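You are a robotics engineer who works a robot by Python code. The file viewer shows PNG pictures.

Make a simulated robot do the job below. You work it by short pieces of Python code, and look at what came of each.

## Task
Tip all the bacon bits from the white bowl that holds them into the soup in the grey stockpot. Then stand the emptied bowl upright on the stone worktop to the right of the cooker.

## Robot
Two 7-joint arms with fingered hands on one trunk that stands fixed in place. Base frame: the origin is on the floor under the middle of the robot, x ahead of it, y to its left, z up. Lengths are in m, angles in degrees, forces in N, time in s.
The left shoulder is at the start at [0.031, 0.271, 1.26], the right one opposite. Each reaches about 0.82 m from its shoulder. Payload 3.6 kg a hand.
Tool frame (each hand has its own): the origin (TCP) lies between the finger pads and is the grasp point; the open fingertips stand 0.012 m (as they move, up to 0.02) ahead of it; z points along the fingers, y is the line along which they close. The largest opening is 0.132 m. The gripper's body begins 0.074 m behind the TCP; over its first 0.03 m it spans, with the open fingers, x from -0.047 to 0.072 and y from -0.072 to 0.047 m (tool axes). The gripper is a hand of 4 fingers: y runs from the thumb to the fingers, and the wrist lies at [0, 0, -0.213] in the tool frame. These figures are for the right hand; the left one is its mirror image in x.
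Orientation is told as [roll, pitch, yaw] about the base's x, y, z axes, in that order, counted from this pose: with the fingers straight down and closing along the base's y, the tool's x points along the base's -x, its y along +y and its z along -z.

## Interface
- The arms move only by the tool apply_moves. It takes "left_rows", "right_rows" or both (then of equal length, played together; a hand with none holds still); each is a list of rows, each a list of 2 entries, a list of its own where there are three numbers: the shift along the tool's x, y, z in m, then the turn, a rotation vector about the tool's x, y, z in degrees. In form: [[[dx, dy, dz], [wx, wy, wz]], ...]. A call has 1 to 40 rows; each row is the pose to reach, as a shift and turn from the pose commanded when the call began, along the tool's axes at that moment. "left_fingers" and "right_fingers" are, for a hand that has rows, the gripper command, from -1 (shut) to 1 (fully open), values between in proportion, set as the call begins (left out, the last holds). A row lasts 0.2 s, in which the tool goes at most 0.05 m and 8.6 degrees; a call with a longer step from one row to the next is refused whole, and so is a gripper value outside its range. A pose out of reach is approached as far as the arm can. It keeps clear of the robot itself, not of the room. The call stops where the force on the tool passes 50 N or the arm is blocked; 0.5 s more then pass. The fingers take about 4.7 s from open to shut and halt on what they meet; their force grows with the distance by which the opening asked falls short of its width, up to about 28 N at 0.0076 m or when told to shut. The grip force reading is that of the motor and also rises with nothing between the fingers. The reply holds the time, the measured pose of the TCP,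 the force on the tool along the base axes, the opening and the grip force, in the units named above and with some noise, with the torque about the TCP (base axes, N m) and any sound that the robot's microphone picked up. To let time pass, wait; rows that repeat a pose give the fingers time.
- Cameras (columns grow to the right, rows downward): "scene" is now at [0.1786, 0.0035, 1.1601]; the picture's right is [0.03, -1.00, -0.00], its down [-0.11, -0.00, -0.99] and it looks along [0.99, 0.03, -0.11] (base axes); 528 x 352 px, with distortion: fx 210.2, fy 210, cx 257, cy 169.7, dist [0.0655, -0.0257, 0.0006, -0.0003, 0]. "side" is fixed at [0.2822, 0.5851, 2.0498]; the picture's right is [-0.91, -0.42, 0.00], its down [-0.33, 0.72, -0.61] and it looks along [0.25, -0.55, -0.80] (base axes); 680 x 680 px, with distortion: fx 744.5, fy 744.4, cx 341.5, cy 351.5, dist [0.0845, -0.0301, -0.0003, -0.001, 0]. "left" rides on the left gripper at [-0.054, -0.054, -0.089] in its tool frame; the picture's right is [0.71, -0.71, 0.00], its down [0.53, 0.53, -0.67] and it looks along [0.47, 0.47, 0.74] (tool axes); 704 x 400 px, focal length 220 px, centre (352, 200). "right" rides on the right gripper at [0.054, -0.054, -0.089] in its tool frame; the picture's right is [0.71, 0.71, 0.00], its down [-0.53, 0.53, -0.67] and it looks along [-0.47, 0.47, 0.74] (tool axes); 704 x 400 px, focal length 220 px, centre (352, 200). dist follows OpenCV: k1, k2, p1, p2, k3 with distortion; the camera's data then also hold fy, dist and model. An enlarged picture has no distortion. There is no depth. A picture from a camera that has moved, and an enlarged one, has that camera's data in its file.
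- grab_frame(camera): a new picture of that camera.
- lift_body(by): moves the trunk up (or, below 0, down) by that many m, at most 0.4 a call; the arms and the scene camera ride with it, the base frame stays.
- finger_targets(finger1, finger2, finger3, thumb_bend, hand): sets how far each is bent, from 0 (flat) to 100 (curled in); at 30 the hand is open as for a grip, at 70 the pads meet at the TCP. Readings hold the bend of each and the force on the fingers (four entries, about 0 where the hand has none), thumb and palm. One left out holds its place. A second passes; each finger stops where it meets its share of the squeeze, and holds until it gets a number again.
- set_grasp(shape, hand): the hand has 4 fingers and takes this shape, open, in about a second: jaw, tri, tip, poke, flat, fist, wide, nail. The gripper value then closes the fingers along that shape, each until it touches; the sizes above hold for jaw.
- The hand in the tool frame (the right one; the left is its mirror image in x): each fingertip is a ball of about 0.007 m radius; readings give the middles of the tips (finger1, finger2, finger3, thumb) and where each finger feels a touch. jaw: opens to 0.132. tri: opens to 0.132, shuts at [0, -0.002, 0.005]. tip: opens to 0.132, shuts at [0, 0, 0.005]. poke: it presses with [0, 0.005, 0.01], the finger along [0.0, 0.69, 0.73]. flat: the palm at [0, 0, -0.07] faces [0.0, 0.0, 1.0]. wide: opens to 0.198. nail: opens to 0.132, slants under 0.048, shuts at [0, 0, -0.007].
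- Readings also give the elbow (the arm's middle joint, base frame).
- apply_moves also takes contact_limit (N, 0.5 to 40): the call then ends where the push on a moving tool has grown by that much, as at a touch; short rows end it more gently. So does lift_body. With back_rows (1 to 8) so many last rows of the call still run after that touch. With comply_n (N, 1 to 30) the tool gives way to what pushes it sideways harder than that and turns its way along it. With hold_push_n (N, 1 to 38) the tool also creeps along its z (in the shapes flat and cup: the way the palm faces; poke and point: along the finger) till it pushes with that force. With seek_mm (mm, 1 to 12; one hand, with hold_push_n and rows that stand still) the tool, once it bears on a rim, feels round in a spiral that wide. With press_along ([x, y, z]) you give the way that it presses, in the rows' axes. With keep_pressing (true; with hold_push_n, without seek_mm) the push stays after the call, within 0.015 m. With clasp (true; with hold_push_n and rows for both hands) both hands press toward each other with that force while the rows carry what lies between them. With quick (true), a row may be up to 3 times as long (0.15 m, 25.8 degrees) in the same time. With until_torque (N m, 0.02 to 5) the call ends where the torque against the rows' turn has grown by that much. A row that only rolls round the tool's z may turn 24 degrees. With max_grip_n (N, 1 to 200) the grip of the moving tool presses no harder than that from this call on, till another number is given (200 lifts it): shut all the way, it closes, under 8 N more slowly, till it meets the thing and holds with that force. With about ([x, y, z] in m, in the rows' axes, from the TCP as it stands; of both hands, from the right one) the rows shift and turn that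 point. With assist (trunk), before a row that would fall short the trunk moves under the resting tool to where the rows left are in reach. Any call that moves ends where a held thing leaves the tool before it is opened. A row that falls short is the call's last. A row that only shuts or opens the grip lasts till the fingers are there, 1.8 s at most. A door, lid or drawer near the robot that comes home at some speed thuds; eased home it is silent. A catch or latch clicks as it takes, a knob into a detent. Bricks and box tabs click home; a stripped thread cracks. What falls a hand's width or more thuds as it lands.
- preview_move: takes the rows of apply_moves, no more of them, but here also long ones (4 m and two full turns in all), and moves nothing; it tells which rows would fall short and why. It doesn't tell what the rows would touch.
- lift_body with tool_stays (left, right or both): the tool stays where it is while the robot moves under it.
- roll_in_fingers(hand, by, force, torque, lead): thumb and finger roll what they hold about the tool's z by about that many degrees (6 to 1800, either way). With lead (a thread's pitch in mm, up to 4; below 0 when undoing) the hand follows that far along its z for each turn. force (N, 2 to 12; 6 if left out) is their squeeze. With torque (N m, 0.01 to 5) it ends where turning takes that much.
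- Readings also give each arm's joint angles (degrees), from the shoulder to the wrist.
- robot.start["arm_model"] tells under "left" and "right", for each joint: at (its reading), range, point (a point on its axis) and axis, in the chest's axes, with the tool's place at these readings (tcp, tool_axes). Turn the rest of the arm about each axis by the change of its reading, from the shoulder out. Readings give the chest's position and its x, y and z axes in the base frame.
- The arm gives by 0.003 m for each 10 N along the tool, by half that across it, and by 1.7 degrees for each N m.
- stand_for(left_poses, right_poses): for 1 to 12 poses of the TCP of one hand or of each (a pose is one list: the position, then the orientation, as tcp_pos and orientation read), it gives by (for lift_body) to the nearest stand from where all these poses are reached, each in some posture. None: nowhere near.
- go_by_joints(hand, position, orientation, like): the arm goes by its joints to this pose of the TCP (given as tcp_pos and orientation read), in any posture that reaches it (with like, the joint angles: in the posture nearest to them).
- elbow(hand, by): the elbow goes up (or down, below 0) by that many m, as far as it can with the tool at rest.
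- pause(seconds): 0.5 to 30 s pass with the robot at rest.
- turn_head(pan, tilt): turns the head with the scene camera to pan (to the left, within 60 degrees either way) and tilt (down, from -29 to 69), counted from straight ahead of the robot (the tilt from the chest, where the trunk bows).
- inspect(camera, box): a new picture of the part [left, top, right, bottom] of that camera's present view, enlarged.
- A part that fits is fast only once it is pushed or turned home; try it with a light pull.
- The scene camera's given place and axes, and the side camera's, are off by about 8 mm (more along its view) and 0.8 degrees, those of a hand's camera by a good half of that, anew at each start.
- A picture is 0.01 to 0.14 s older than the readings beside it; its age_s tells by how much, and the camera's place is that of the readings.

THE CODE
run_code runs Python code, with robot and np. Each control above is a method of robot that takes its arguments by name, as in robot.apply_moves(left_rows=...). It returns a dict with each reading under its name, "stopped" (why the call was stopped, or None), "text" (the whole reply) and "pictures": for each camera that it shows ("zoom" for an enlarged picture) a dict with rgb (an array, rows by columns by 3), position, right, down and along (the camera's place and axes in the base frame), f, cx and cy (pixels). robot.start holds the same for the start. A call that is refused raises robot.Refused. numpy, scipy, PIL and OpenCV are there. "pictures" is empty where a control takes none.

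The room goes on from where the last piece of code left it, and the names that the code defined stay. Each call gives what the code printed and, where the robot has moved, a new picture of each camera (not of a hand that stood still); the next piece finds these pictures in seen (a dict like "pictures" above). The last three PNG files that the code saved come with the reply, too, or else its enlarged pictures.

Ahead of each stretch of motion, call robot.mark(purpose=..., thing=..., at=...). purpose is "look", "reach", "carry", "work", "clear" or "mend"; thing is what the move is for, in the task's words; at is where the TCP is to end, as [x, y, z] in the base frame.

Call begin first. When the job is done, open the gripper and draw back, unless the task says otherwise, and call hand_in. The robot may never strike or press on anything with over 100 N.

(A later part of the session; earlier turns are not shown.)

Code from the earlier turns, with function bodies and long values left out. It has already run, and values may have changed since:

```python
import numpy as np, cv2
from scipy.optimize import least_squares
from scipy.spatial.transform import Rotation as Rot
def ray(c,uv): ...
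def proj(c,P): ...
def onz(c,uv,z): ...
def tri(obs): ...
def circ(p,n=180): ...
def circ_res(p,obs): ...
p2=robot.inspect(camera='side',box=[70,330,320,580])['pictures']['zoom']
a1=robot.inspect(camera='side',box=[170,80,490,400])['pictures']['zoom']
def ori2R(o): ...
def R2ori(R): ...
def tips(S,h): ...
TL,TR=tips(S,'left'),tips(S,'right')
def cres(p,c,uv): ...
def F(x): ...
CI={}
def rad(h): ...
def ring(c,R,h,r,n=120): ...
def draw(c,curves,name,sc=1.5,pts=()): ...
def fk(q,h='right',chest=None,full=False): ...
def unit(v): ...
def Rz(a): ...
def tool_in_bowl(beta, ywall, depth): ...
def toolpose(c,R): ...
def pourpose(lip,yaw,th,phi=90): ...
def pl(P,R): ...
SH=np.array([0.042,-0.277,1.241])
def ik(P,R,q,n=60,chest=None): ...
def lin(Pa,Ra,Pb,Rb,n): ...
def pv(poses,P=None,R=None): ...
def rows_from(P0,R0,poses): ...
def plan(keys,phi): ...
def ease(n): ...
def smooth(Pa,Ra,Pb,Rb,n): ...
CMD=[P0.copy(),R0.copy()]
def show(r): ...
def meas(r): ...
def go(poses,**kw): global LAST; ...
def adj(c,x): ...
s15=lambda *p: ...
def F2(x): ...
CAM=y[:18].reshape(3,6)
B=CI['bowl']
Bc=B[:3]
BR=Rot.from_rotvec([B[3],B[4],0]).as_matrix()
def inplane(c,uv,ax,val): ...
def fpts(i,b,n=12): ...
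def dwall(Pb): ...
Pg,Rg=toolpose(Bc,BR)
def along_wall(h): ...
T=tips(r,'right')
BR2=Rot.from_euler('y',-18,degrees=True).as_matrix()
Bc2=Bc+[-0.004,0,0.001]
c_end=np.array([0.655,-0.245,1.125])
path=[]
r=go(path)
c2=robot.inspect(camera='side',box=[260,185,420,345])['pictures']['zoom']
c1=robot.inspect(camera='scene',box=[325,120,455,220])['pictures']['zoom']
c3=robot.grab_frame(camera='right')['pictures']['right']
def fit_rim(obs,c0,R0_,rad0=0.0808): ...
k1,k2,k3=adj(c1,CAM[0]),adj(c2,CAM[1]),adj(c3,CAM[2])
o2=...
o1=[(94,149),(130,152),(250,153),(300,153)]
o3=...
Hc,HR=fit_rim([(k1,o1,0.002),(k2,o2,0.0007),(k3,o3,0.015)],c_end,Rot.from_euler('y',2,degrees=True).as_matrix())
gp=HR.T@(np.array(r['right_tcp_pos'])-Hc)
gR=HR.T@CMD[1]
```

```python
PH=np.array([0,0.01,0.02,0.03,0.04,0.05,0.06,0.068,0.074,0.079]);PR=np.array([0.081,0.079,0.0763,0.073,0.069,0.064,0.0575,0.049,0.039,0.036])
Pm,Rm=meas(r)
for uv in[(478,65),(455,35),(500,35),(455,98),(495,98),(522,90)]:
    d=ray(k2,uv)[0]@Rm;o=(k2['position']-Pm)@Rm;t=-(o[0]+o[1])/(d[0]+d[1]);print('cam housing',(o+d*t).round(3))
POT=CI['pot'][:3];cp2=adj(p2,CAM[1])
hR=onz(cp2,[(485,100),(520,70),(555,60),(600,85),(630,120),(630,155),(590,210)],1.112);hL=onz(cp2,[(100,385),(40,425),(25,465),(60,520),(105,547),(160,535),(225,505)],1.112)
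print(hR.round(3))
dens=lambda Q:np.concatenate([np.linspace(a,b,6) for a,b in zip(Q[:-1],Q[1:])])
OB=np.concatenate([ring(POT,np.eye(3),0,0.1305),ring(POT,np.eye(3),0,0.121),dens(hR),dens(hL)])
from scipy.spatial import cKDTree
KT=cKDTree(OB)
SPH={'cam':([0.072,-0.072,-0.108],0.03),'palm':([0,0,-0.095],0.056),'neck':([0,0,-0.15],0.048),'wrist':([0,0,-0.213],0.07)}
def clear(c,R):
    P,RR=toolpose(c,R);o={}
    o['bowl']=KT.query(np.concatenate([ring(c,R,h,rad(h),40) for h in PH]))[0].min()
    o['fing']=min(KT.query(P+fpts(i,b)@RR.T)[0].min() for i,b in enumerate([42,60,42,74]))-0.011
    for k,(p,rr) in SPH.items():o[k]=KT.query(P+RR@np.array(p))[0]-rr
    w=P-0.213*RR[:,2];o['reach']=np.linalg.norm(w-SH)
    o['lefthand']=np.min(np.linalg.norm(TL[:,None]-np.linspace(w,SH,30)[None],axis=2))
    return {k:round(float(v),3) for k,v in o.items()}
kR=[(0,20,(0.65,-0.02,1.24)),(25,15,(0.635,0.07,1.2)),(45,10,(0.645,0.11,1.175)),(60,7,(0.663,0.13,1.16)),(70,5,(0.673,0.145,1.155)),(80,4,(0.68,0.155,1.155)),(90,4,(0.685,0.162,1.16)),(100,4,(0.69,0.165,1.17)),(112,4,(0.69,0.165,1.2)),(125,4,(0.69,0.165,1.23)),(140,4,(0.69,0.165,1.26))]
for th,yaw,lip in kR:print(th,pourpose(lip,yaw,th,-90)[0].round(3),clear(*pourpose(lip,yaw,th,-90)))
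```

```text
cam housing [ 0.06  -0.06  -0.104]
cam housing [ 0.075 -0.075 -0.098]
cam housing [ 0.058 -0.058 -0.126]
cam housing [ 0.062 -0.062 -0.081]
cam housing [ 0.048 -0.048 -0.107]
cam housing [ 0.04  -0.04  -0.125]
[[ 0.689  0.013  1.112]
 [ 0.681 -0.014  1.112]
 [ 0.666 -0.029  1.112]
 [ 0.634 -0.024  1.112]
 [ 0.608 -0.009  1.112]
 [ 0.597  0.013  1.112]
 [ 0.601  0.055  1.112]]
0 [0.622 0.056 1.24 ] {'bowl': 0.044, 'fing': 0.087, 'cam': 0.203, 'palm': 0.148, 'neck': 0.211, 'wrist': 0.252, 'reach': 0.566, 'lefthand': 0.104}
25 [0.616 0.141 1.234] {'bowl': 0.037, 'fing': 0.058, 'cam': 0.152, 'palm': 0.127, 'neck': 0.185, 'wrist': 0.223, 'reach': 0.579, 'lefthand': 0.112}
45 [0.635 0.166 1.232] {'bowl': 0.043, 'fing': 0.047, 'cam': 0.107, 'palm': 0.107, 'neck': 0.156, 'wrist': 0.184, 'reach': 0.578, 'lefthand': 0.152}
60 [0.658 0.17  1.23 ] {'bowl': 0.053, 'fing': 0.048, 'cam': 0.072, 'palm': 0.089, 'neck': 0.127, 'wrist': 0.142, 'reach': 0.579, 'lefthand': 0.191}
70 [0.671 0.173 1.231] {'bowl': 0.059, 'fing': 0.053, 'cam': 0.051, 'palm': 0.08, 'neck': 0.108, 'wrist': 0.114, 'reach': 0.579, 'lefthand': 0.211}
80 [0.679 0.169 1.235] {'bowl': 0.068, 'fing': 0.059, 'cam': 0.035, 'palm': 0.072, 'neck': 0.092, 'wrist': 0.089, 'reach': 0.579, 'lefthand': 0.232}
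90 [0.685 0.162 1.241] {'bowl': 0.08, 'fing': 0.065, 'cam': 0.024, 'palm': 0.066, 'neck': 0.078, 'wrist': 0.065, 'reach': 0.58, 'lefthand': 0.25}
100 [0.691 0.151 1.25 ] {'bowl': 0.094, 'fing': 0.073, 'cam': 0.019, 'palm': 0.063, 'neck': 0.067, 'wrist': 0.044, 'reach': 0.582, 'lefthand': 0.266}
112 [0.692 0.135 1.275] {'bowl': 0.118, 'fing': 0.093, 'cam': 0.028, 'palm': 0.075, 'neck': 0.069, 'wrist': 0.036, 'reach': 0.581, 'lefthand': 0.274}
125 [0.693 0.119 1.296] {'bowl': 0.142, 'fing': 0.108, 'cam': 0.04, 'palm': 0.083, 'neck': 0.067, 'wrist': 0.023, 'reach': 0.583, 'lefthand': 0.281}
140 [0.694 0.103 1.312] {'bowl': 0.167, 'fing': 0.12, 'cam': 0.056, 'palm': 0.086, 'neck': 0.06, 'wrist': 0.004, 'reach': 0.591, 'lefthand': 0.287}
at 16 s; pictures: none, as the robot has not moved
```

```python
from scipy.interpolate import PchipInterpolator as PC, CubicSpline
kR=[(45,9,(0.645,0.113,1.175)),(55,6,(0.657,0.130,1.164)),(70,3,(0.674,0.150,1.157)),(80,3,(0.681,0.157,1.158)),(90,3,(0.686,0.162,1.166)),(100,3,(0.69,0.165,1.18)),(112,3,(0.69,0.165,1.205)),(128,3,(0.69,0.165,1.243)),(140,3,(0.69,0.165,1.275))]
pk=PC([k[0] for k in kR],[[k[1],*k[2]] for k in kR])
def pour_at(th):
    v=pk(th);return pourpose(v[1:],v[0],th,-90)
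def bowlR(yaw,th):return pourpose((0,0,0),yaw,th,-90)[1]
CMD[0]=np.array(r['right_tcp_pos'])
keys=np.array([[*Hc,0,0],[0.652,-0.205,1.195,4,0],[0.643,-0.11,1.236,11,0],[0.626,0.03,1.24,17,4],[0.618,0.13,1.235,15,23],[*pour_at(45)[0],9,45],[*pour_at(55)[0],6,55]])
dd=np.sqrt((np.linalg.norm(np.diff(keys[:,:3],axis=0),axis=1)/0.04)**2+(np.linalg.norm(np.diff(keys[:,3:],axis=0),axis=1)/7)**2)
ss=np.concatenate([[0],np.cumsum(dd)]);cs=CubicSpline(ss/ss[-1],keys,bc_type='natural');print(ss)
def trap(n,a=0.2):
    t=(np.arange(n)+0.5)/n;v=np.minimum(1,np.minimum(t,1-t)/a);return np.cumsum(v)/v.sum()
res0=Rot.from_matrix(HR).as_rotvec()
carryB=[]
for t in trap(22):
    v=cs(t);carryB.append((v[:3],Rot.from_rotvec(res0*max(0,1-t*4)).as_matrix()@bowlR(v[3],v[4])))
for b in carryB[::2]:print(b[0].round(3),clear(*b))
carry=[toolpose(*b) for b in carryB]
ths=55+73*trap(18,0.12)
pour=[toolpose(*pour_at(t)) for t in ths]
print(pv(carry,*CMD));print(pv(carry+pour,*CMD))
for t in ths[::3]:print(round(t),clear(*pour_at(t)))
print(clear(*pour_at(128)))
q=r['right_joint angles']
for i,(P,R) in enumerate(carry+pour):
    q,e=ik(P,R,q)
    if i%3==0:print(i,q.round(0),round(e,4))
```

```text
[ 0.          2.10832077  4.89074327  8.56522956 12.27394964 15.70890628
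 17.26338154]
[ 0.655 -0.241  1.127] {'bowl': 0.133, 'fing': 0.155, 'cam': 0.283, 'palm': 0.189, 'neck': 0.225, 'wrist': 0.244, 'reach': 0.492, 'lefthand': 0.303}
[ 0.654 -0.228  1.16 ] {'bowl': 0.126, 'fing': 0.148, 'cam': 0.286, 'palm': 0.193, 'neck': 0.236, 'wrist': 0.26, 'reach': 0.496, 'lefthand': 0.284}
[ 0.65  -0.187  1.21 ] {'bowl': 0.106, 'fing': 0.133, 'cam': 0.282, 'palm': 0.196, 'neck': 0.247, 'wrist': 0.279, 'reach': 0.506, 'lefthand': 0.245}
[ 0.644 -0.117  1.235] {'bowl': 0.069, 'fing': 0.108, 'cam': 0.254, 'palm': 0.178, 'neck': 0.236, 'wrist': 0.273, 'reach': 0.519, 'lefthand': 0.196}
[ 0.635 -0.04   1.241] {'bowl': 0.051, 'fing': 0.096, 'cam': 0.223, 'palm': 0.158, 'neck': 0.22, 'wrist': 0.261, 'reach': 0.536, 'lefthand': 0.15}
[0.626 0.032 1.24 ] {'bowl': 0.042, 'fing': 0.089, 'cam': 0.2, 'palm': 0.148, 'neck': 0.21, 'wrist': 0.251, 'reach': 0.555, 'lefthand': 0.122}
[0.619 0.092 1.237] {'bowl': 0.036, 'fing': 0.076, 'cam': 0.181, 'palm': 0.139, 'neck': 0.201, 'wrist': 0.241, 'reach': 0.57, 'lefthand': 0.109}
[0.618 0.135 1.235] {'bowl': 0.038, 'fing': 0.059, 'cam': 0.154, 'palm': 0.127, 'neck': 0.186, 'wrist': 0.224, 'reach': 0.578, 'lefthand': 0.114}
[0.627 0.161 1.233] {'bowl': 0.041, 'fing': 0.05, 'cam': 0.125, 'palm': 0.115, 'neck': 0.169, 'wrist': 0.201, 'reach': 0.579, 'lefthand': 0.133}
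[0.641 0.172 1.232] {'bowl': 0.045, 'fing': 0.046, 'cam': 0.099, 'palm': 0.103, 'neck': 0.149, 'wrist': 0.175, 'reach': 0.579, 'lefthand': 0.159}
[0.651 0.176 1.231] {'bowl': 0.047, 'fing': 0.046, 'cam': 0.085, 'palm': 0.096, 'neck': 0.137, 'wrist': 0.159, 'reach': 0.58, 'lefthand': 0.174}
every row is in reach
every row is in reach
56 {'bowl': 0.049, 'fing': 0.047, 'cam': 0.081, 'palm': 0.094, 'neck': 0.134, 'wrist': 0.155, 'reach': 0.58, 'lefthand': 0.178}
68 {'bowl': 0.058, 'fing': 0.053, 'cam': 0.056, 'palm': 0.083, 'neck': 0.112, 'wrist': 0.121, 'reach': 0.58, 'lefthand': 0.204}
82 {'bowl': 0.073, 'fing': 0.063, 'cam': 0.035, 'palm': 0.074, 'neck': 0.091, 'wrist': 0.086, 'reach': 0.579, 'lefthand': 0.233}
96 {'bowl': 0.096, 'fing': 0.077, 'cam': 0.028, 'palm': 0.072, 'neck': 0.079, 'wrist': 0.06, 'reach': 0.58, 'lefthand': 0.255}
110 {'bowl': 0.118, 'fing': 0.096, 'cam': 0.031, 'palm': 0.079, 'neck': 0.075, 'wrist': 0.043, 'reach': 0.578, 'lefthand': 0.268}
124 {'bowl': 0.144, 'fing': 0.111, 'cam': 0.043, 'palm': 0.088, 'neck': 0.073, 'wrist': 0.029, 'reach': 0.58, 'lefthand': 0.276}
{'bowl': 0.153, 'fing': 0.117, 'cam': 0.049, 'palm': 0.091, 'neck': 0.073, 'wrist': 0.026, 'reach': 0.581, 'lefthand': 0.278}
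0 [ 112.   53. -112.   82.  -72.   58.   45.] 0.0
3 [ 117.   52. -109.   80.  -68.   64.   41.] 0.0
6 [ 121.   43. -104.   73.  -65.   68.   39.] 0.0
9 [ 122.   29. -100.   63.  -62.   70.   39.] 0.0
12 [120.  18. -95.  51. -57.  67.  40.] 0.0
15 [115.  13. -89.  45. -52.  57.  44.] 0.0
18 [109.  13. -84.  45. -50.  43.  47.] 0.0
21 [106.  12. -82.  44. -48.  38.  46.] 0.0
24 [102.  12. -77.  43. -47.  32.  44.] 0.0
27 [ 93.  11. -66.  44. -43.  27.  33.] 0.0
30 [ 85.   9. -51.  44. -38.  26.  19.] 0.0
33 [ 78.   5. -36.  44. -33.  28.   7.] 0.0
36 [ 74.  -0. -23.  43. -28.  31.  -4.] 0.0
39 [ 73.  -4. -16.  42. -25.  35. -10.] 0.0001
at 16 s; pictures: scene, side
```

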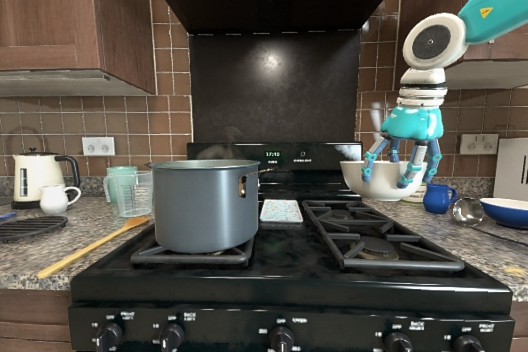

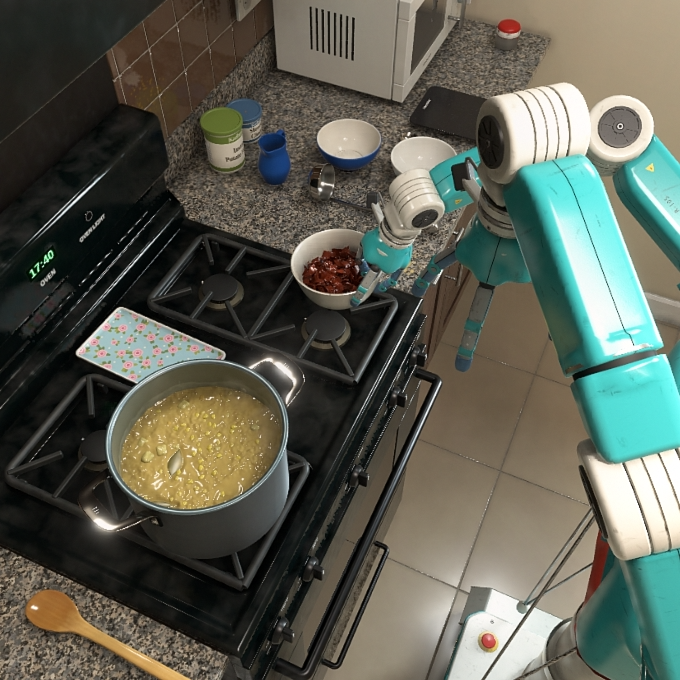

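```python
q=r['right_joint angles'];dm=[]
for P,R in carry:
    q,e=ik(P,R,q);J=fk(q,full=True)[2]
    dm.append(np.min(np.linalg.norm(TL[:,None]-np.linspace(J[3],J[5],30)[None],axis=2)))
print(np.round(dm,3))
if min(dm)>0.085:
    robot.mark(purpose='carry',thing='white bowl with the bacon bits, to over the grey stockpot',at=[float(v) for v in carry[-1][0]])
    r=go(carry)
    c2=robot.inspect(camera='side',box=[70,300,350,580])['pictures']['zoom']
    c1=robot.inspect(camera='scene',box=[120,60,320,200])['pictures']['zoom']
    bc,bR=pour_at(55)
    for c,xx,nm in((c1,CAM[0],'o1.png'),(c2,CAM[1],'o2.png')):
        draw(adj(c,xx),[ring(bc,bR,0,0.081),ring(POT,np.eye(3),0,0.1305)],nm,sc=1.4)
```

```text
[0.329 0.322 0.309 0.291 0.267 0.242 0.216 0.191 0.168 0.147 0.128 0.116
 0.111 0.111 0.116 0.124 0.135 0.149 0.162 0.172 0.178 0.18 ]
err [ 0.0011  0.0002 -0.0015] [-0.05 -0.13  0.11]
stopped None
time_s: 20.8
right_tcp_pos: [0.5947, 0.1868, 1.2158]
right_orientation: [-21.2, -55.2, 96.2]
right_ft_force: [0.1, -0.9, -4.3]
right_ft_torque: [-0.09, 0.25, 0.05]
right_grip_width: 0.0401
right_finger_force: 26.1
right_shape: fingers
right_bend: [42.0, 59.0, 42.0, 85.0]
right_finger forces: [13.8, 5.6, 10.1, 0.0, 22.6, 0.1]
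right_fingertips: [[0.0528, 0.0001, 0.0082], [-0.0003, 0.0192, 0.0107], [-0.0519, -0.0004, 0.0103], [-0.0004, 0.0066, -0.0052]]
right_touch: [[0.0498, -0.0034, 0.0089], [-0.0003, 0.0161, 0.0098], [-0.0483, -0.0028, 0.0088], [0.0005, 0.011, -0.0044]]
right_joint angles: [105.8, 12.4, -81.4, 44.4, -48.9, 38.3, 46.2]
right_elbow: [0.3372, -0.1972, 1.3116]
right joints allow a turn about the tool's z of: [150.0, -220.0]
trunk travel left (down, up): [-0.499, 0.177]
chest position: [0.004, -0.0, 1.2207]
chest axes: [[0.9999, 0.0, -0.0116], [0.0, 1.0, -0.0002], [0.0116, 0.0002, 0.9999]]
head pan, tilt: [2.0, 6.1]
at 21 s; pictures: scene, right, side, o1.png, o2.png
```

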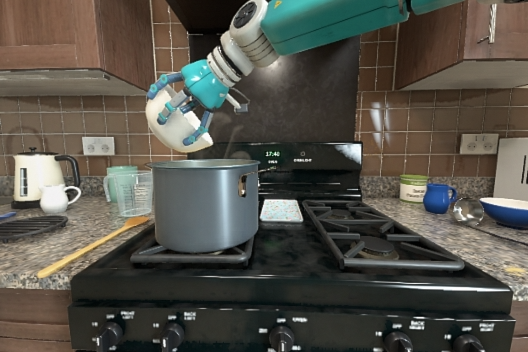

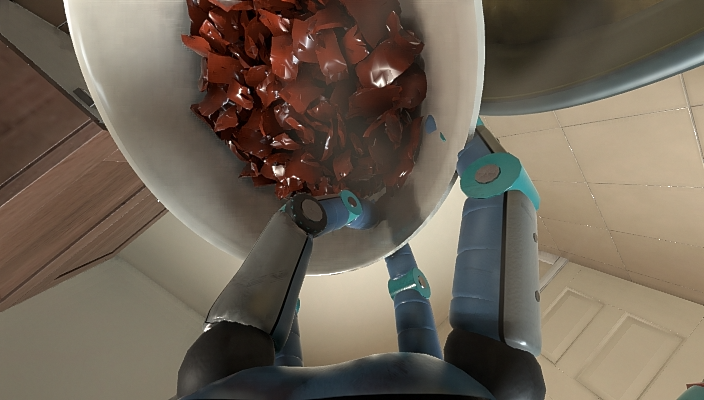

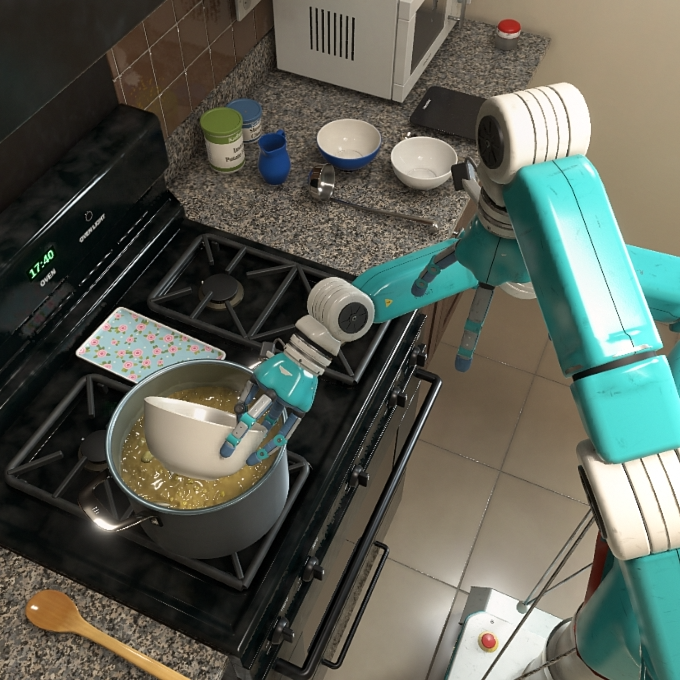

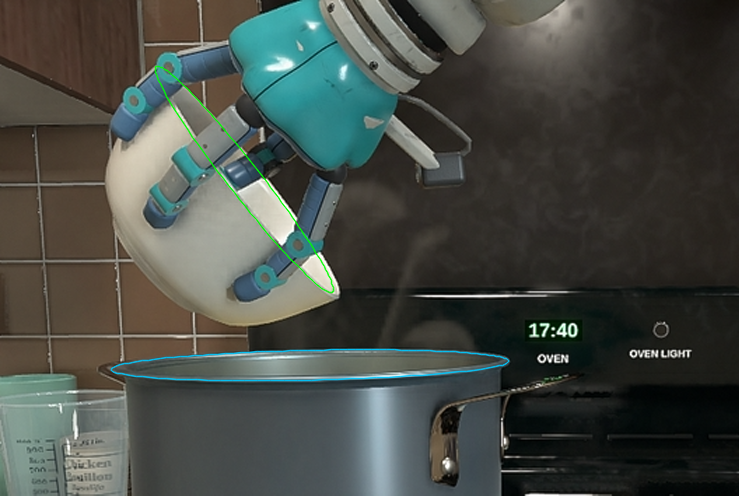

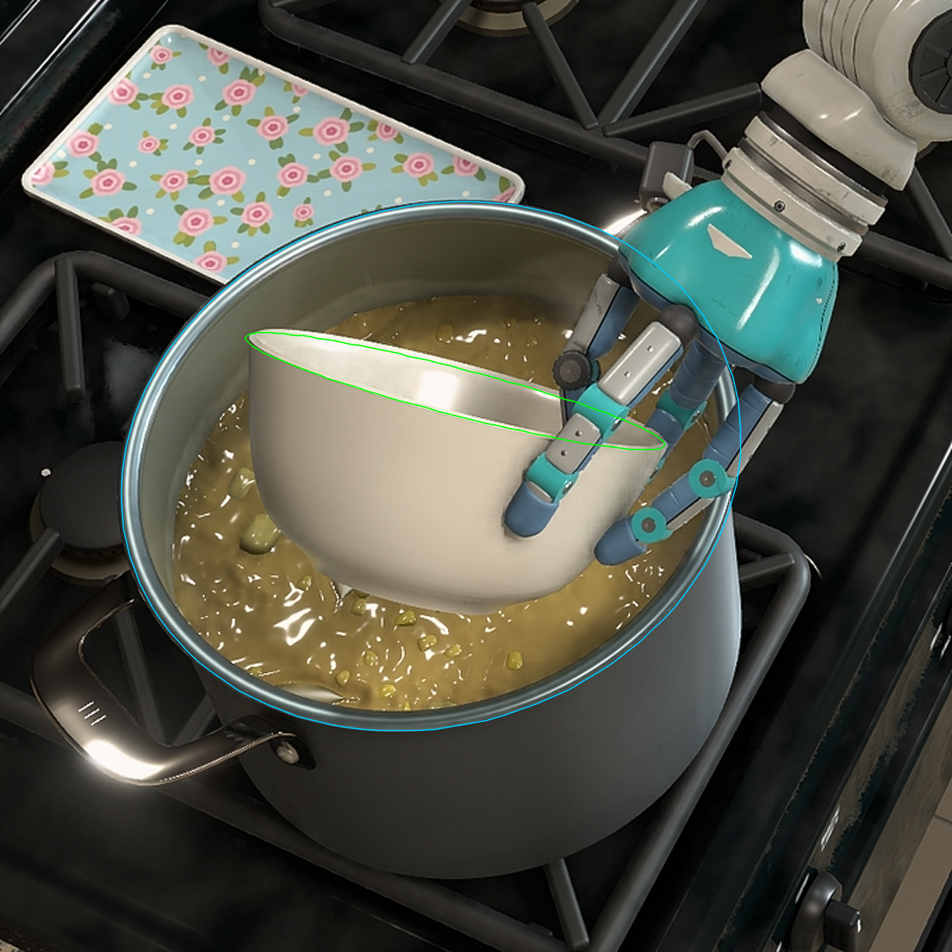

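```python
ths=55+70*trap(28,0.1)
pour=[toolpose(*pour_at(t)) for t in ths]
t=pv(pour,*CMD);print(t)
if t.startswith('every'):
    robot.mark(purpose='work',thing='tip the bacon bits from the white bowl into the soup in the grey stockpot',at=[float(v) for v in pour[-1][0]])
    r=go(pour)
    c2=robot.inspect(camera='side',box=[70,300,350,580])['pictures']['zoom']
    c1=robot.inspect(camera='scene',box=[120,60,320,200])['pictures']['zoom']
```

```text
every row is in reach
err [-0.0005  0.0007 -0.0007] [ 0.14 -0.06 -0.08]
stopped None
time_s: 27.7
right_tcp_pos: [0.6339, 0.1342, 1.3121]
right_orientation: [159.0, -54.6, -87.1]
right_ft_force: [0.7, 0.5, -4.0]
right_ft_torque: [-0.06, 0.21, -0.01]
right_grip_width: 0.0397
right_finger_force: 25.8
right_shape: fingers
right_bend: [42.0, 60.0, 42.0, 85.0]
right_finger forces: [13.5, 4.9, 10.7, 0.1, 22.7, 0.0]
right_fingertips: [[0.0528, 0.0001, 0.0082], [-0.0003, 0.0192, 0.0107], [-0.0519, -0.0004, 0.0103], [-0.0004, 0.0066, -0.0052]]
right_touch: [[0.0534, -0.004, -0.0219], [-0.0004, 0.0149, 0.0115], [-0.0522, -0.0039, -0.0208], [0.0003, 0.0112, -0.0038]]
right_joint angles: [72.8, -2.7, -18.1, 43.7, -26.6, 32.9, -7.2]
right_elbow: [0.3273, -0.1853, 1.1429]
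right joints allow a turn about the tool's z of: [210.0, -100.0]
trunk travel left (down, up): [-0.499, 0.177]
chest position: [0.0041, -0.0001, 1.2207]
chest axes: [[0.9999, 0.0, -0.0116], [0.0, 1.0, -0.0001], [0.0116, 0.0001, 0.9999]]
head pan, tilt: [2.0, 6.1]
at 28 s; pictures: scene, right, side, 093_zoom.png, 094_zoom.png
```

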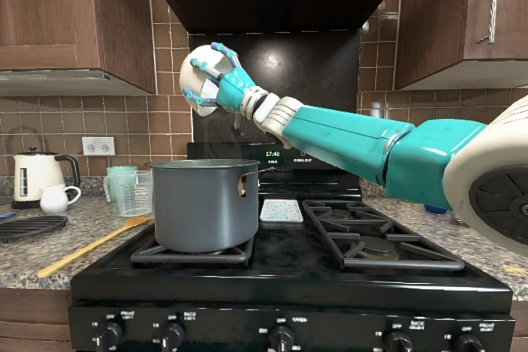

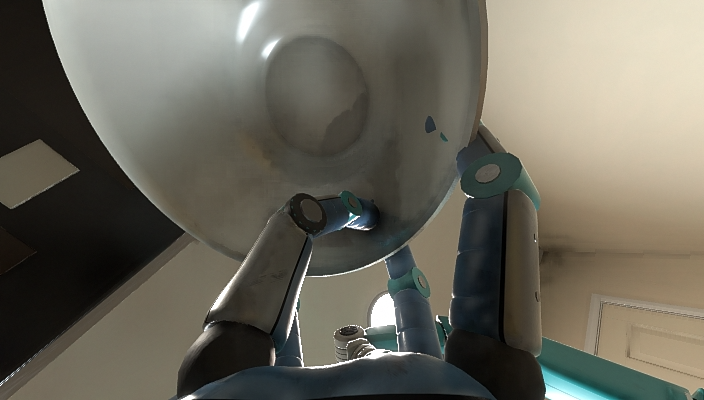

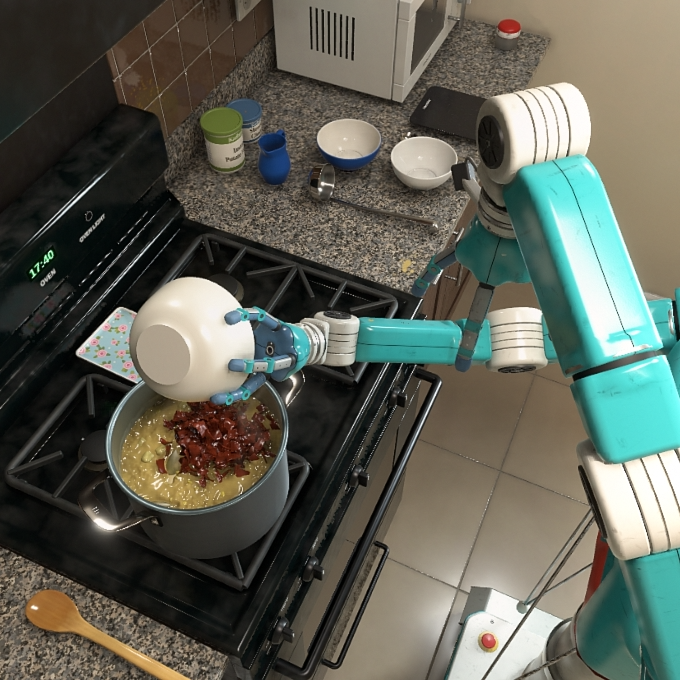

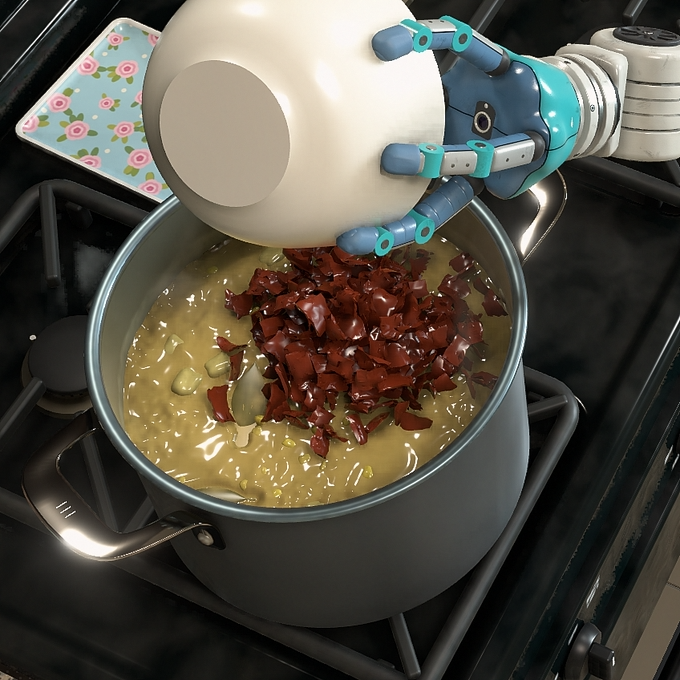

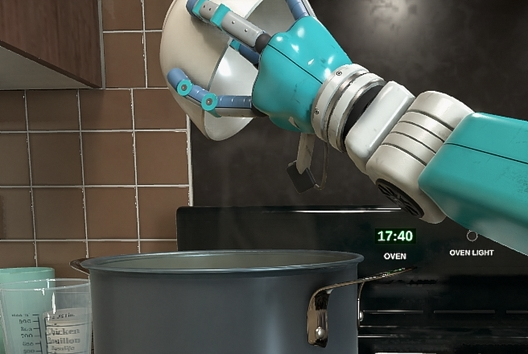

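```python
zz=robot.inspect(camera='scene',box=[170,40,290,145])
zz=robot.inspect(camera='right',box=[270,150,450,290])
ca1=adj(a1,CAM[1])
print('cooker edge',onz(ca1,[(35,292),(300,382),(535,462)],0.921).round(3))
print('ladle',onz(ca1,[(345,256),(450,286),(562,318)],0.928).round(3))
c0=pour_at(125)[0];PLACE=np.array([0.695,-0.495,0.995])
keys=np.array([[*c0,3,125],[0.675,0.095,1.29,3,95],[0.66,0.0,1.275,2,58],[0.66,-0.16,1.235,-2,25],[0.675,-0.34,1.16,-8,5],[0.69,-0.46,1.085,-13,0],[*PLACE[:2],1.02,-15,0]])
dd=np.sqrt((np.linalg.norm(np.diff(keys[:,:3],axis=0),axis=1)/0.04)**2+(np.linalg.norm(np.diff(keys[:,3:],axis=0),axis=1)/7)**2)
ss=np.concatenate([[0],np.cumsum(dd)]);cs=CubicSpline(ss/ss[-1],keys,bc_type='natural');print(ss)
backB=[(v[:3],bowlR(v[3],v[4])) for v in cs(trap(30,0.15))]
back=[toolpose(*b) for b in backB]
for b in backB[::2]:print(b[0].round(3),clear(*b))
print(max(np.linalg.norm(a[0]-b[0]) for a,b in zip(back,back[1:])),max(np.degrees(Rot.from_matrix(a[1].T@b[1]).magnitude()) for a,b in zip(back,back[1:])))
print(pv(back+[toolpose(PLACE-[0,0,0.012],bowlR(-15,0))],*CMD))
```

```text
cooker edge [[ 1.089 -0.4    0.921]
 [ 0.785 -0.4    0.921]
 [ 0.538 -0.399  0.921]]
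ladle [[ 0.819 -0.579  0.928]
 [ 0.702 -0.584  0.928]
 [ 0.58  -0.588  0.928]]
[ 0.          4.3581511  10.17889493 16.46785513 22.19535102 25.89354763
 27.76531355]
[0.692 0.118 1.302] {'bowl': 0.146, 'fing': 0.113, 'cam': 0.044, 'palm': 0.089, 'neck': 0.074, 'wrist': 0.031, 'reach': 0.579, 'lefthand': 0.276}
[0.688 0.115 1.299] {'bowl': 0.138, 'fing': 0.113, 'cam': 0.04, 'palm': 0.093, 'neck': 0.083, 'wrist': 0.049, 'reach': 0.569, 'lefthand': 0.271}
[0.68  0.105 1.293] {'bowl': 0.122, 'fing': 0.106, 'cam': 0.049, 'palm': 0.104, 'neck': 0.106, 'wrist': 0.089, 'reach': 0.553, 'lefthand': 0.258}
[0.672 0.086 1.288] {'bowl': 0.102, 'fing': 0.101, 'cam': 0.073, 'palm': 0.12, 'neck': 0.134, 'wrist': 0.136, 'reach': 0.538, 'lefthand': 0.243}
[0.666 0.055 1.283] {'bowl': 0.088, 'fing': 0.095, 'cam': 0.103, 'palm': 0.133, 'neck': 0.165, 'wrist': 0.182, 'reach': 0.528, 'lefthand': 0.232}
[0.661 0.014 1.277] {'bowl': 0.08, 'fing': 0.094, 'cam': 0.145, 'palm': 0.147, 'neck': 0.194, 'wrist': 0.224, 'reach': 0.521, 'lefthand': 0.227}
[ 0.658 -0.035  1.269] {'bowl': 0.074, 'fing': 0.093, 'cam': 0.189, 'palm': 0.163, 'neck': 0.22, 'wrist': 0.257, 'reach': 0.517, 'lefthand': 0.231}
[ 0.658 -0.089  1.256] {'bowl': 0.072, 'fing': 0.12, 'cam': 0.231, 'palm': 0.179, 'neck': 0.241, 'wrist': 0.281, 'reach': 0.513, 'lefthand': 0.242}
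[ 0.659 -0.148  1.239] {'bowl': 0.089, 'fing': 0.132, 'cam': 0.271, 'palm': 0.195, 'neck': 0.257, 'wrist': 0.297, 'reach': 0.508, 'lefthand': 0.26}
[ 0.663 -0.211  1.215] {'bowl': 0.126, 'fing': 0.147, 'cam': 0.308, 'palm': 0.215, 'neck': 0.271, 'wrist': 0.305, 'reach': 0.505, 'lefthand': 0.285}
[ 0.669 -0.279  1.186] {'bowl': 0.182, 'fing': 0.192, 'cam': 0.348, 'palm': 0.245, 'neck': 0.289, 'wrist': 0.314, 'reach': 0.505, 'lefthand': 0.317}
[ 0.677 -0.353  1.154] {'bowl': 0.248, 'fing': 0.253, 'cam': 0.396, 'palm': 0.288, 'neck': 0.32, 'wrist': 0.332, 'reach': 0.513, 'lefthand': 0.354}
[ 0.686 -0.428  1.115] {'bowl': 0.319, 'fing': 0.321, 'cam': 0.45, 'palm': 0.34, 'neck': 0.36, 'wrist': 0.36, 'reach': 0.53, 'lefthand': 0.39}
[ 0.692 -0.476  1.059] {'bowl': 0.371, 'fing': 0.368, 'cam': 0.485, 'palm': 0.376, 'neck': 0.387, 'wrist': 0.376, 'reach': 0.547, 'lefthand': 0.416}
[ 0.695 -0.493  1.024] {'bowl': 0.394, 'fing': 0.388, 'cam': 0.499, 'palm': 0.391, 'neck': 0.397, 'wrist': 0.381, 'reach': 0.556, 'lefthand': 0.427}
0.04215354586368122 7.480286165548036
every row is in reach
at 28 s; pictures: scene, side, 096_zoom.png, 097_zoom.png
```

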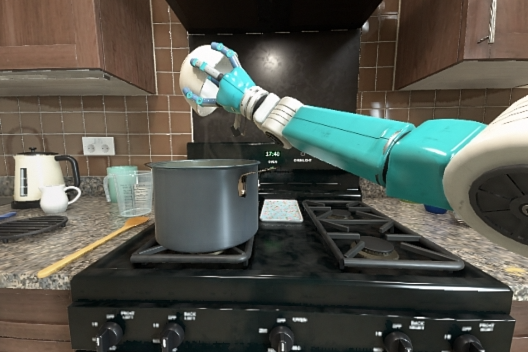

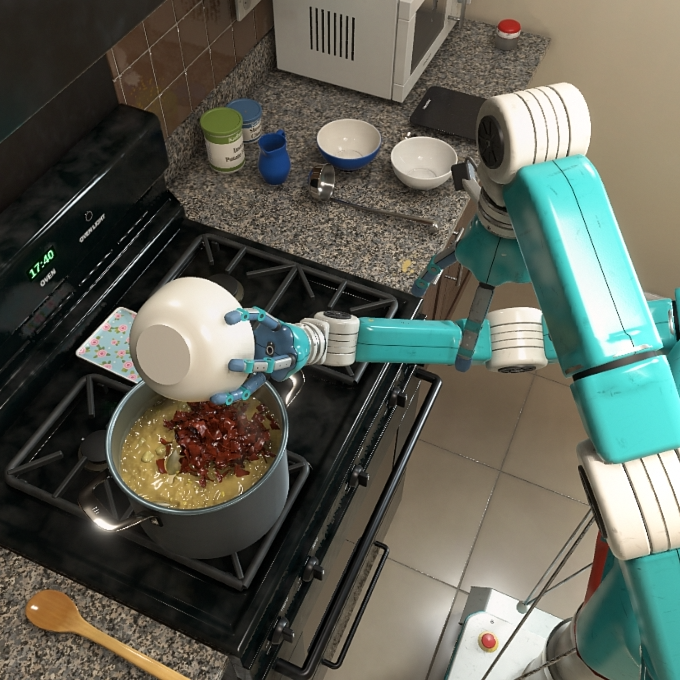

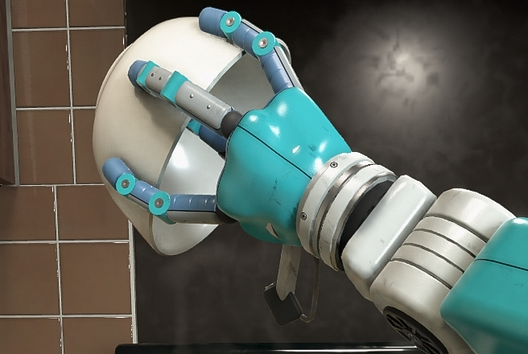

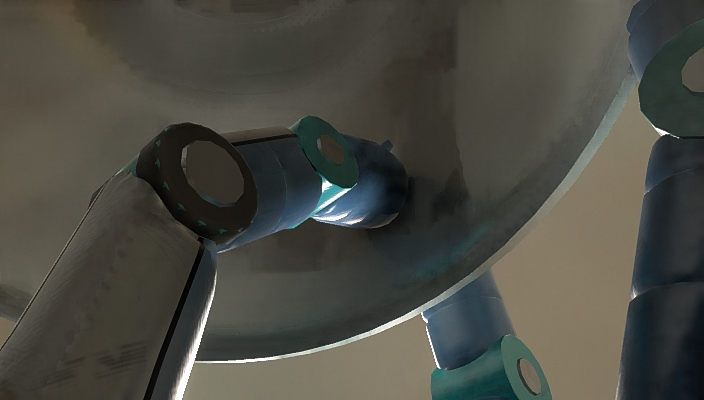

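```python
robot.mark(purpose='carry',thing='emptied white bowl, to the stone worktop right of the cooker',at=[float(v) for v in toolpose(PLACE,bowlR(-15,0))[0]])
r=go(back)
c2=robot.inspect(camera='side',box=[285,140,445,300])['pictures']['zoom']
c1=robot.inspect(camera='scene',box=[408,180,528,280])['pictures']['zoom']
c3=robot.grab_frame(camera='right')['pictures']['right']
bc,bR=backB[-1]
k1,k2,k3=adj(c1,CAM[0]),adj(c2,CAM[1]),adj(c3,CAM[2])
for c,nm in((k1,'o1.png'),(k2,'o2.png'),(k3,'o3.png')):
    draw(c,[ring(bc,bR,0,0.081),ring(bc,bR,0.079,0.036)],nm,sc=1.5)
```

```text
err [-0.0009 -0.0001  0.    ] [ 0.02 -0.05  0.05]
stopped None
time_s: 34.7
right_tcp_pos: [0.6385, -0.4815, 0.9991]
right_orientation: [-21.1, -0.3, 75.0]
right_ft_force: [-0.7, 0.6, -4.2]
right_ft_torque: [0.07, 0.19, -0.01]
right_grip_width: 0.04
right_finger_force: 28.0
right_shape: fingers
right_bend: [42.0, 59.0, 42.0, 85.0]
right_finger forces: [12.5, 6.4, 12.7, 0.1, 23.8, 0.0]
right_fingertips: [[0.0528, 0.0001, 0.0082], [-0.0003, 0.0192, 0.0107], [-0.0519, -0.0004, 0.0103], [-0.0004, 0.0066, -0.0052]]
right_touch: [[0.0495, -0.003, 0.0098], [0.0004, 0.0157, 0.0115], [-0.0488, -0.0035, 0.0086], [-0.0011, 0.0108, -0.0046]]
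right_joint angles: [90.7, 60.9, -112.2, 57.7, -69.0, 49.1, 26.0]
right_elbow: [0.2866, -0.4682, 1.2882]
right joints allow a turn about the tool's z of: [160.0, -200.0]
trunk travel left (down, up): [-0.499, 0.177]
chest position: [0.004, -0.0004, 1.2212]
chest axes: [[0.9999, 0.0, -0.0115], [0.0, 1.0, 0.0002], [0.0115, -0.0002, 0.9999]]
head pan, tilt: [2.0, 6.1]
at 35 s; pictures: scene, right, side, o1.png, o2.png, o3.png
```

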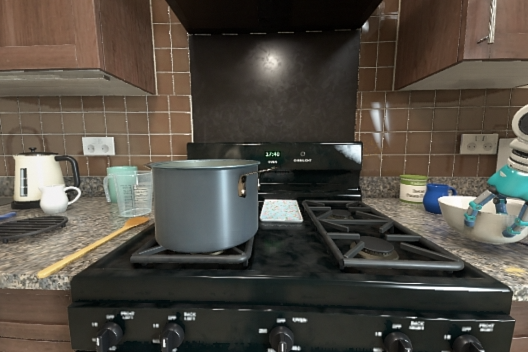

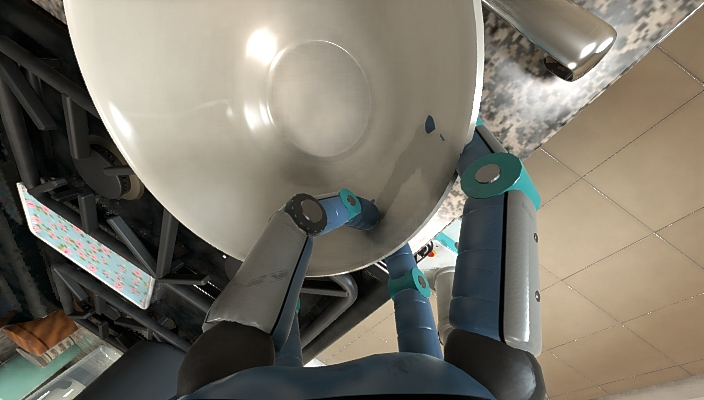

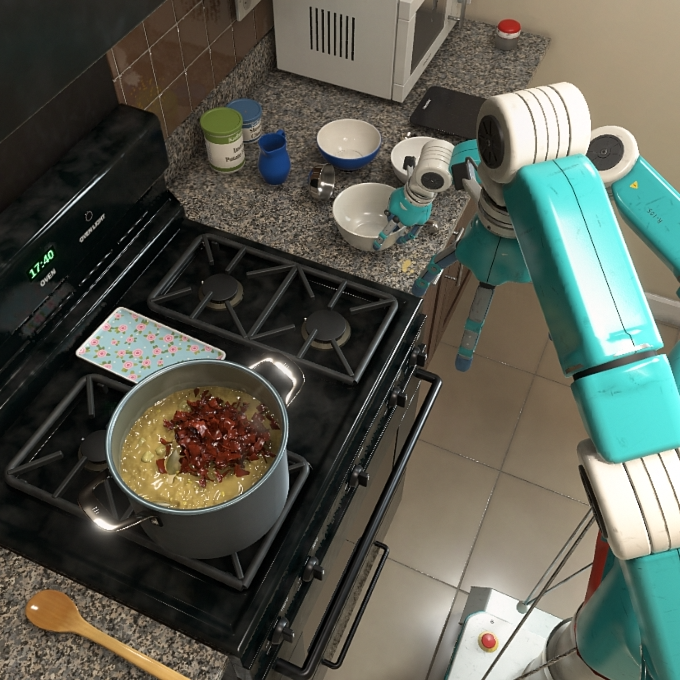

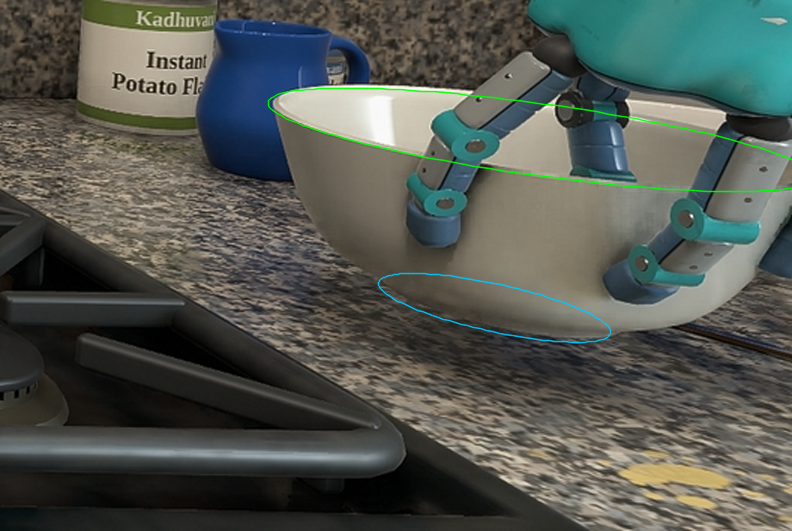

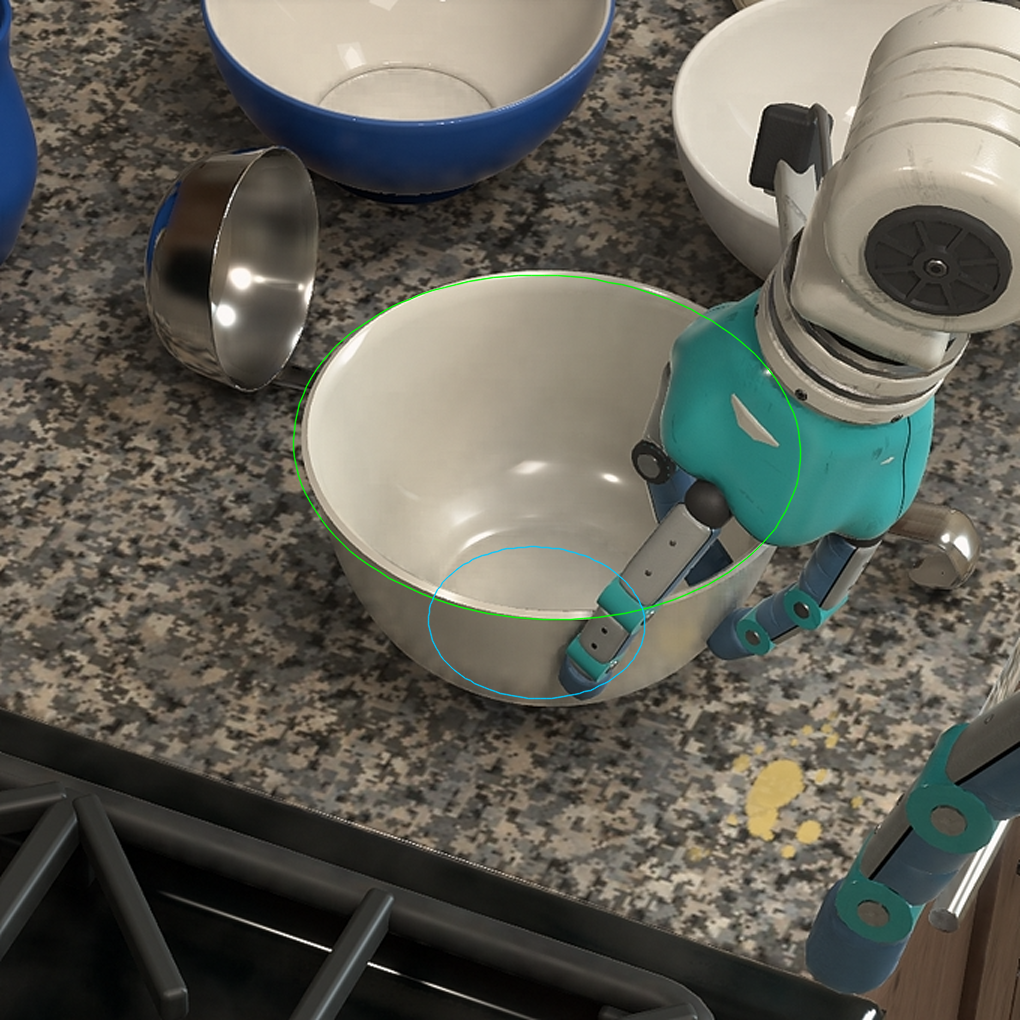

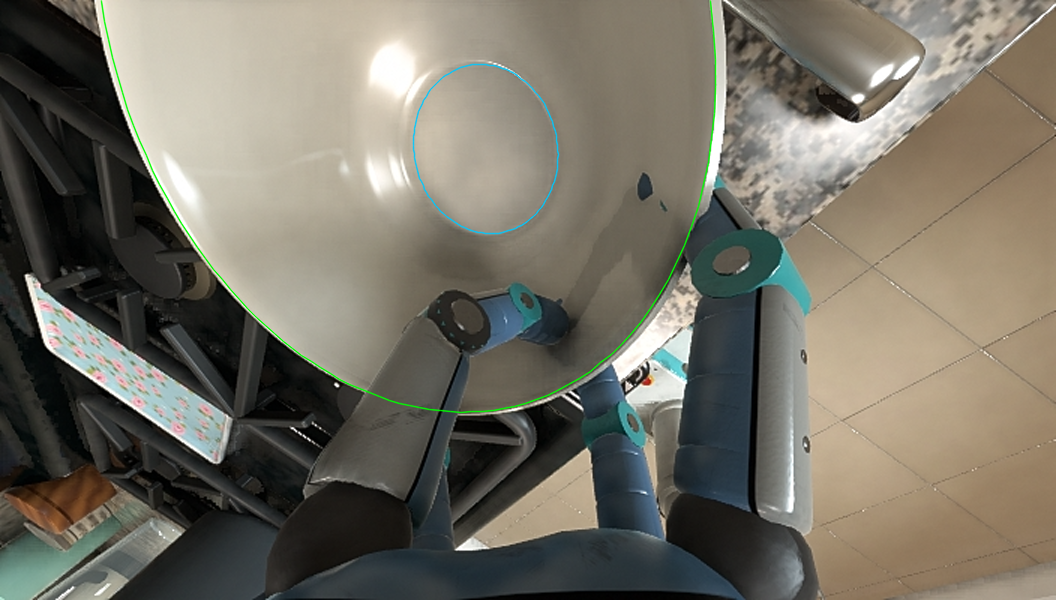

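```python
CMD[0]=np.array(r['right_tcp_pos'])
Pa,Ra=CMD[0].copy(),CMD[1].copy();axis=bR[:,1]
dz=np.cumsum([0.004,0.005,0.005,0.004,0.003,0.002,0.002,0.002,0.002,0.002,0.002,0.002])
path=[]
for i,d in enumerate(dz):
    u=min(1,(i+1)/4);path.append((Pa+[0.001*u,0.002*u,-d],Rot.from_rotvec(axis*np.radians(1.2*u)).as_matrix()@Ra))
r=go(path,contact_limit=3)
c2=robot.inspect(camera='side',box=[285,140,445,300])['pictures']['zoom']
c1=robot.inspect(camera='scene',box=[408,180,528,280])['pictures']['zoom']
```

```text
err [-0.0004  0.0007  0.0067] [ 0.12 -0.08  0.05]
stopped stopped in row 11 (right hand): the force on the tool changed by as much as was asked; the commanded pose now lies on the row's line, as far along as the tool got
time_s: 37.4
right_tcp_pos: [0.6391, -0.4788, 0.9708]
right_orientation: [-19.9, -0.4, 75.0]
right_ft_force: [-0.6, -1.6, -1.6]
right_ft_torque: [0.09, 0.12, -0.02]
right_grip_width: 0.04
right_finger_force: 27.7
right_shape: fingers
right_bend: [42.0, 59.0, 42.0, 85.0]
right_finger forces: [12.9, 6.0, 12.4, 0.0, 23.7, 0.1]
right_fingertips: [[0.0528, 0.0001, 0.0082], [-0.0003, 0.0192, 0.0107], [-0.0519, -0.0004, 0.0103], [-0.0004, 0.0066, -0.0052]]
right_touch: [[0.0499, -0.0031, 0.0094], [-0.0001, 0.0158, 0.0113], [-0.049, -0.003, 0.0084], [-0.0003, 0.0113, -0.0043]]
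right_joint angles: [87.1, 58.2, -111.2, 54.0, -67.9, 48.5, 24.2]
right_elbow: [0.2971, -0.4581, 1.2692]
right joints allow a turn about the tool's z of: [160.0, -200.0]
trunk travel left (down, up): [-0.499, 0.177]
chest position: [0.0036, -0.0003, 1.2212]
chest axes: [[0.9999, 0.0, -0.0111], [0.0, 1.0, 0.0001], [0.0111, -0.0001, 0.9999]]
head pan, tilt: [2.0, 6.1]
stopped in row 11 (right hand): the force on the tool changed by as much as was asked; the commanded pose now lies on the row's line, as far along as the tool got
at 37 s; pictures: scene, right, side, 106_zoom.png, 107_zoom.png
```

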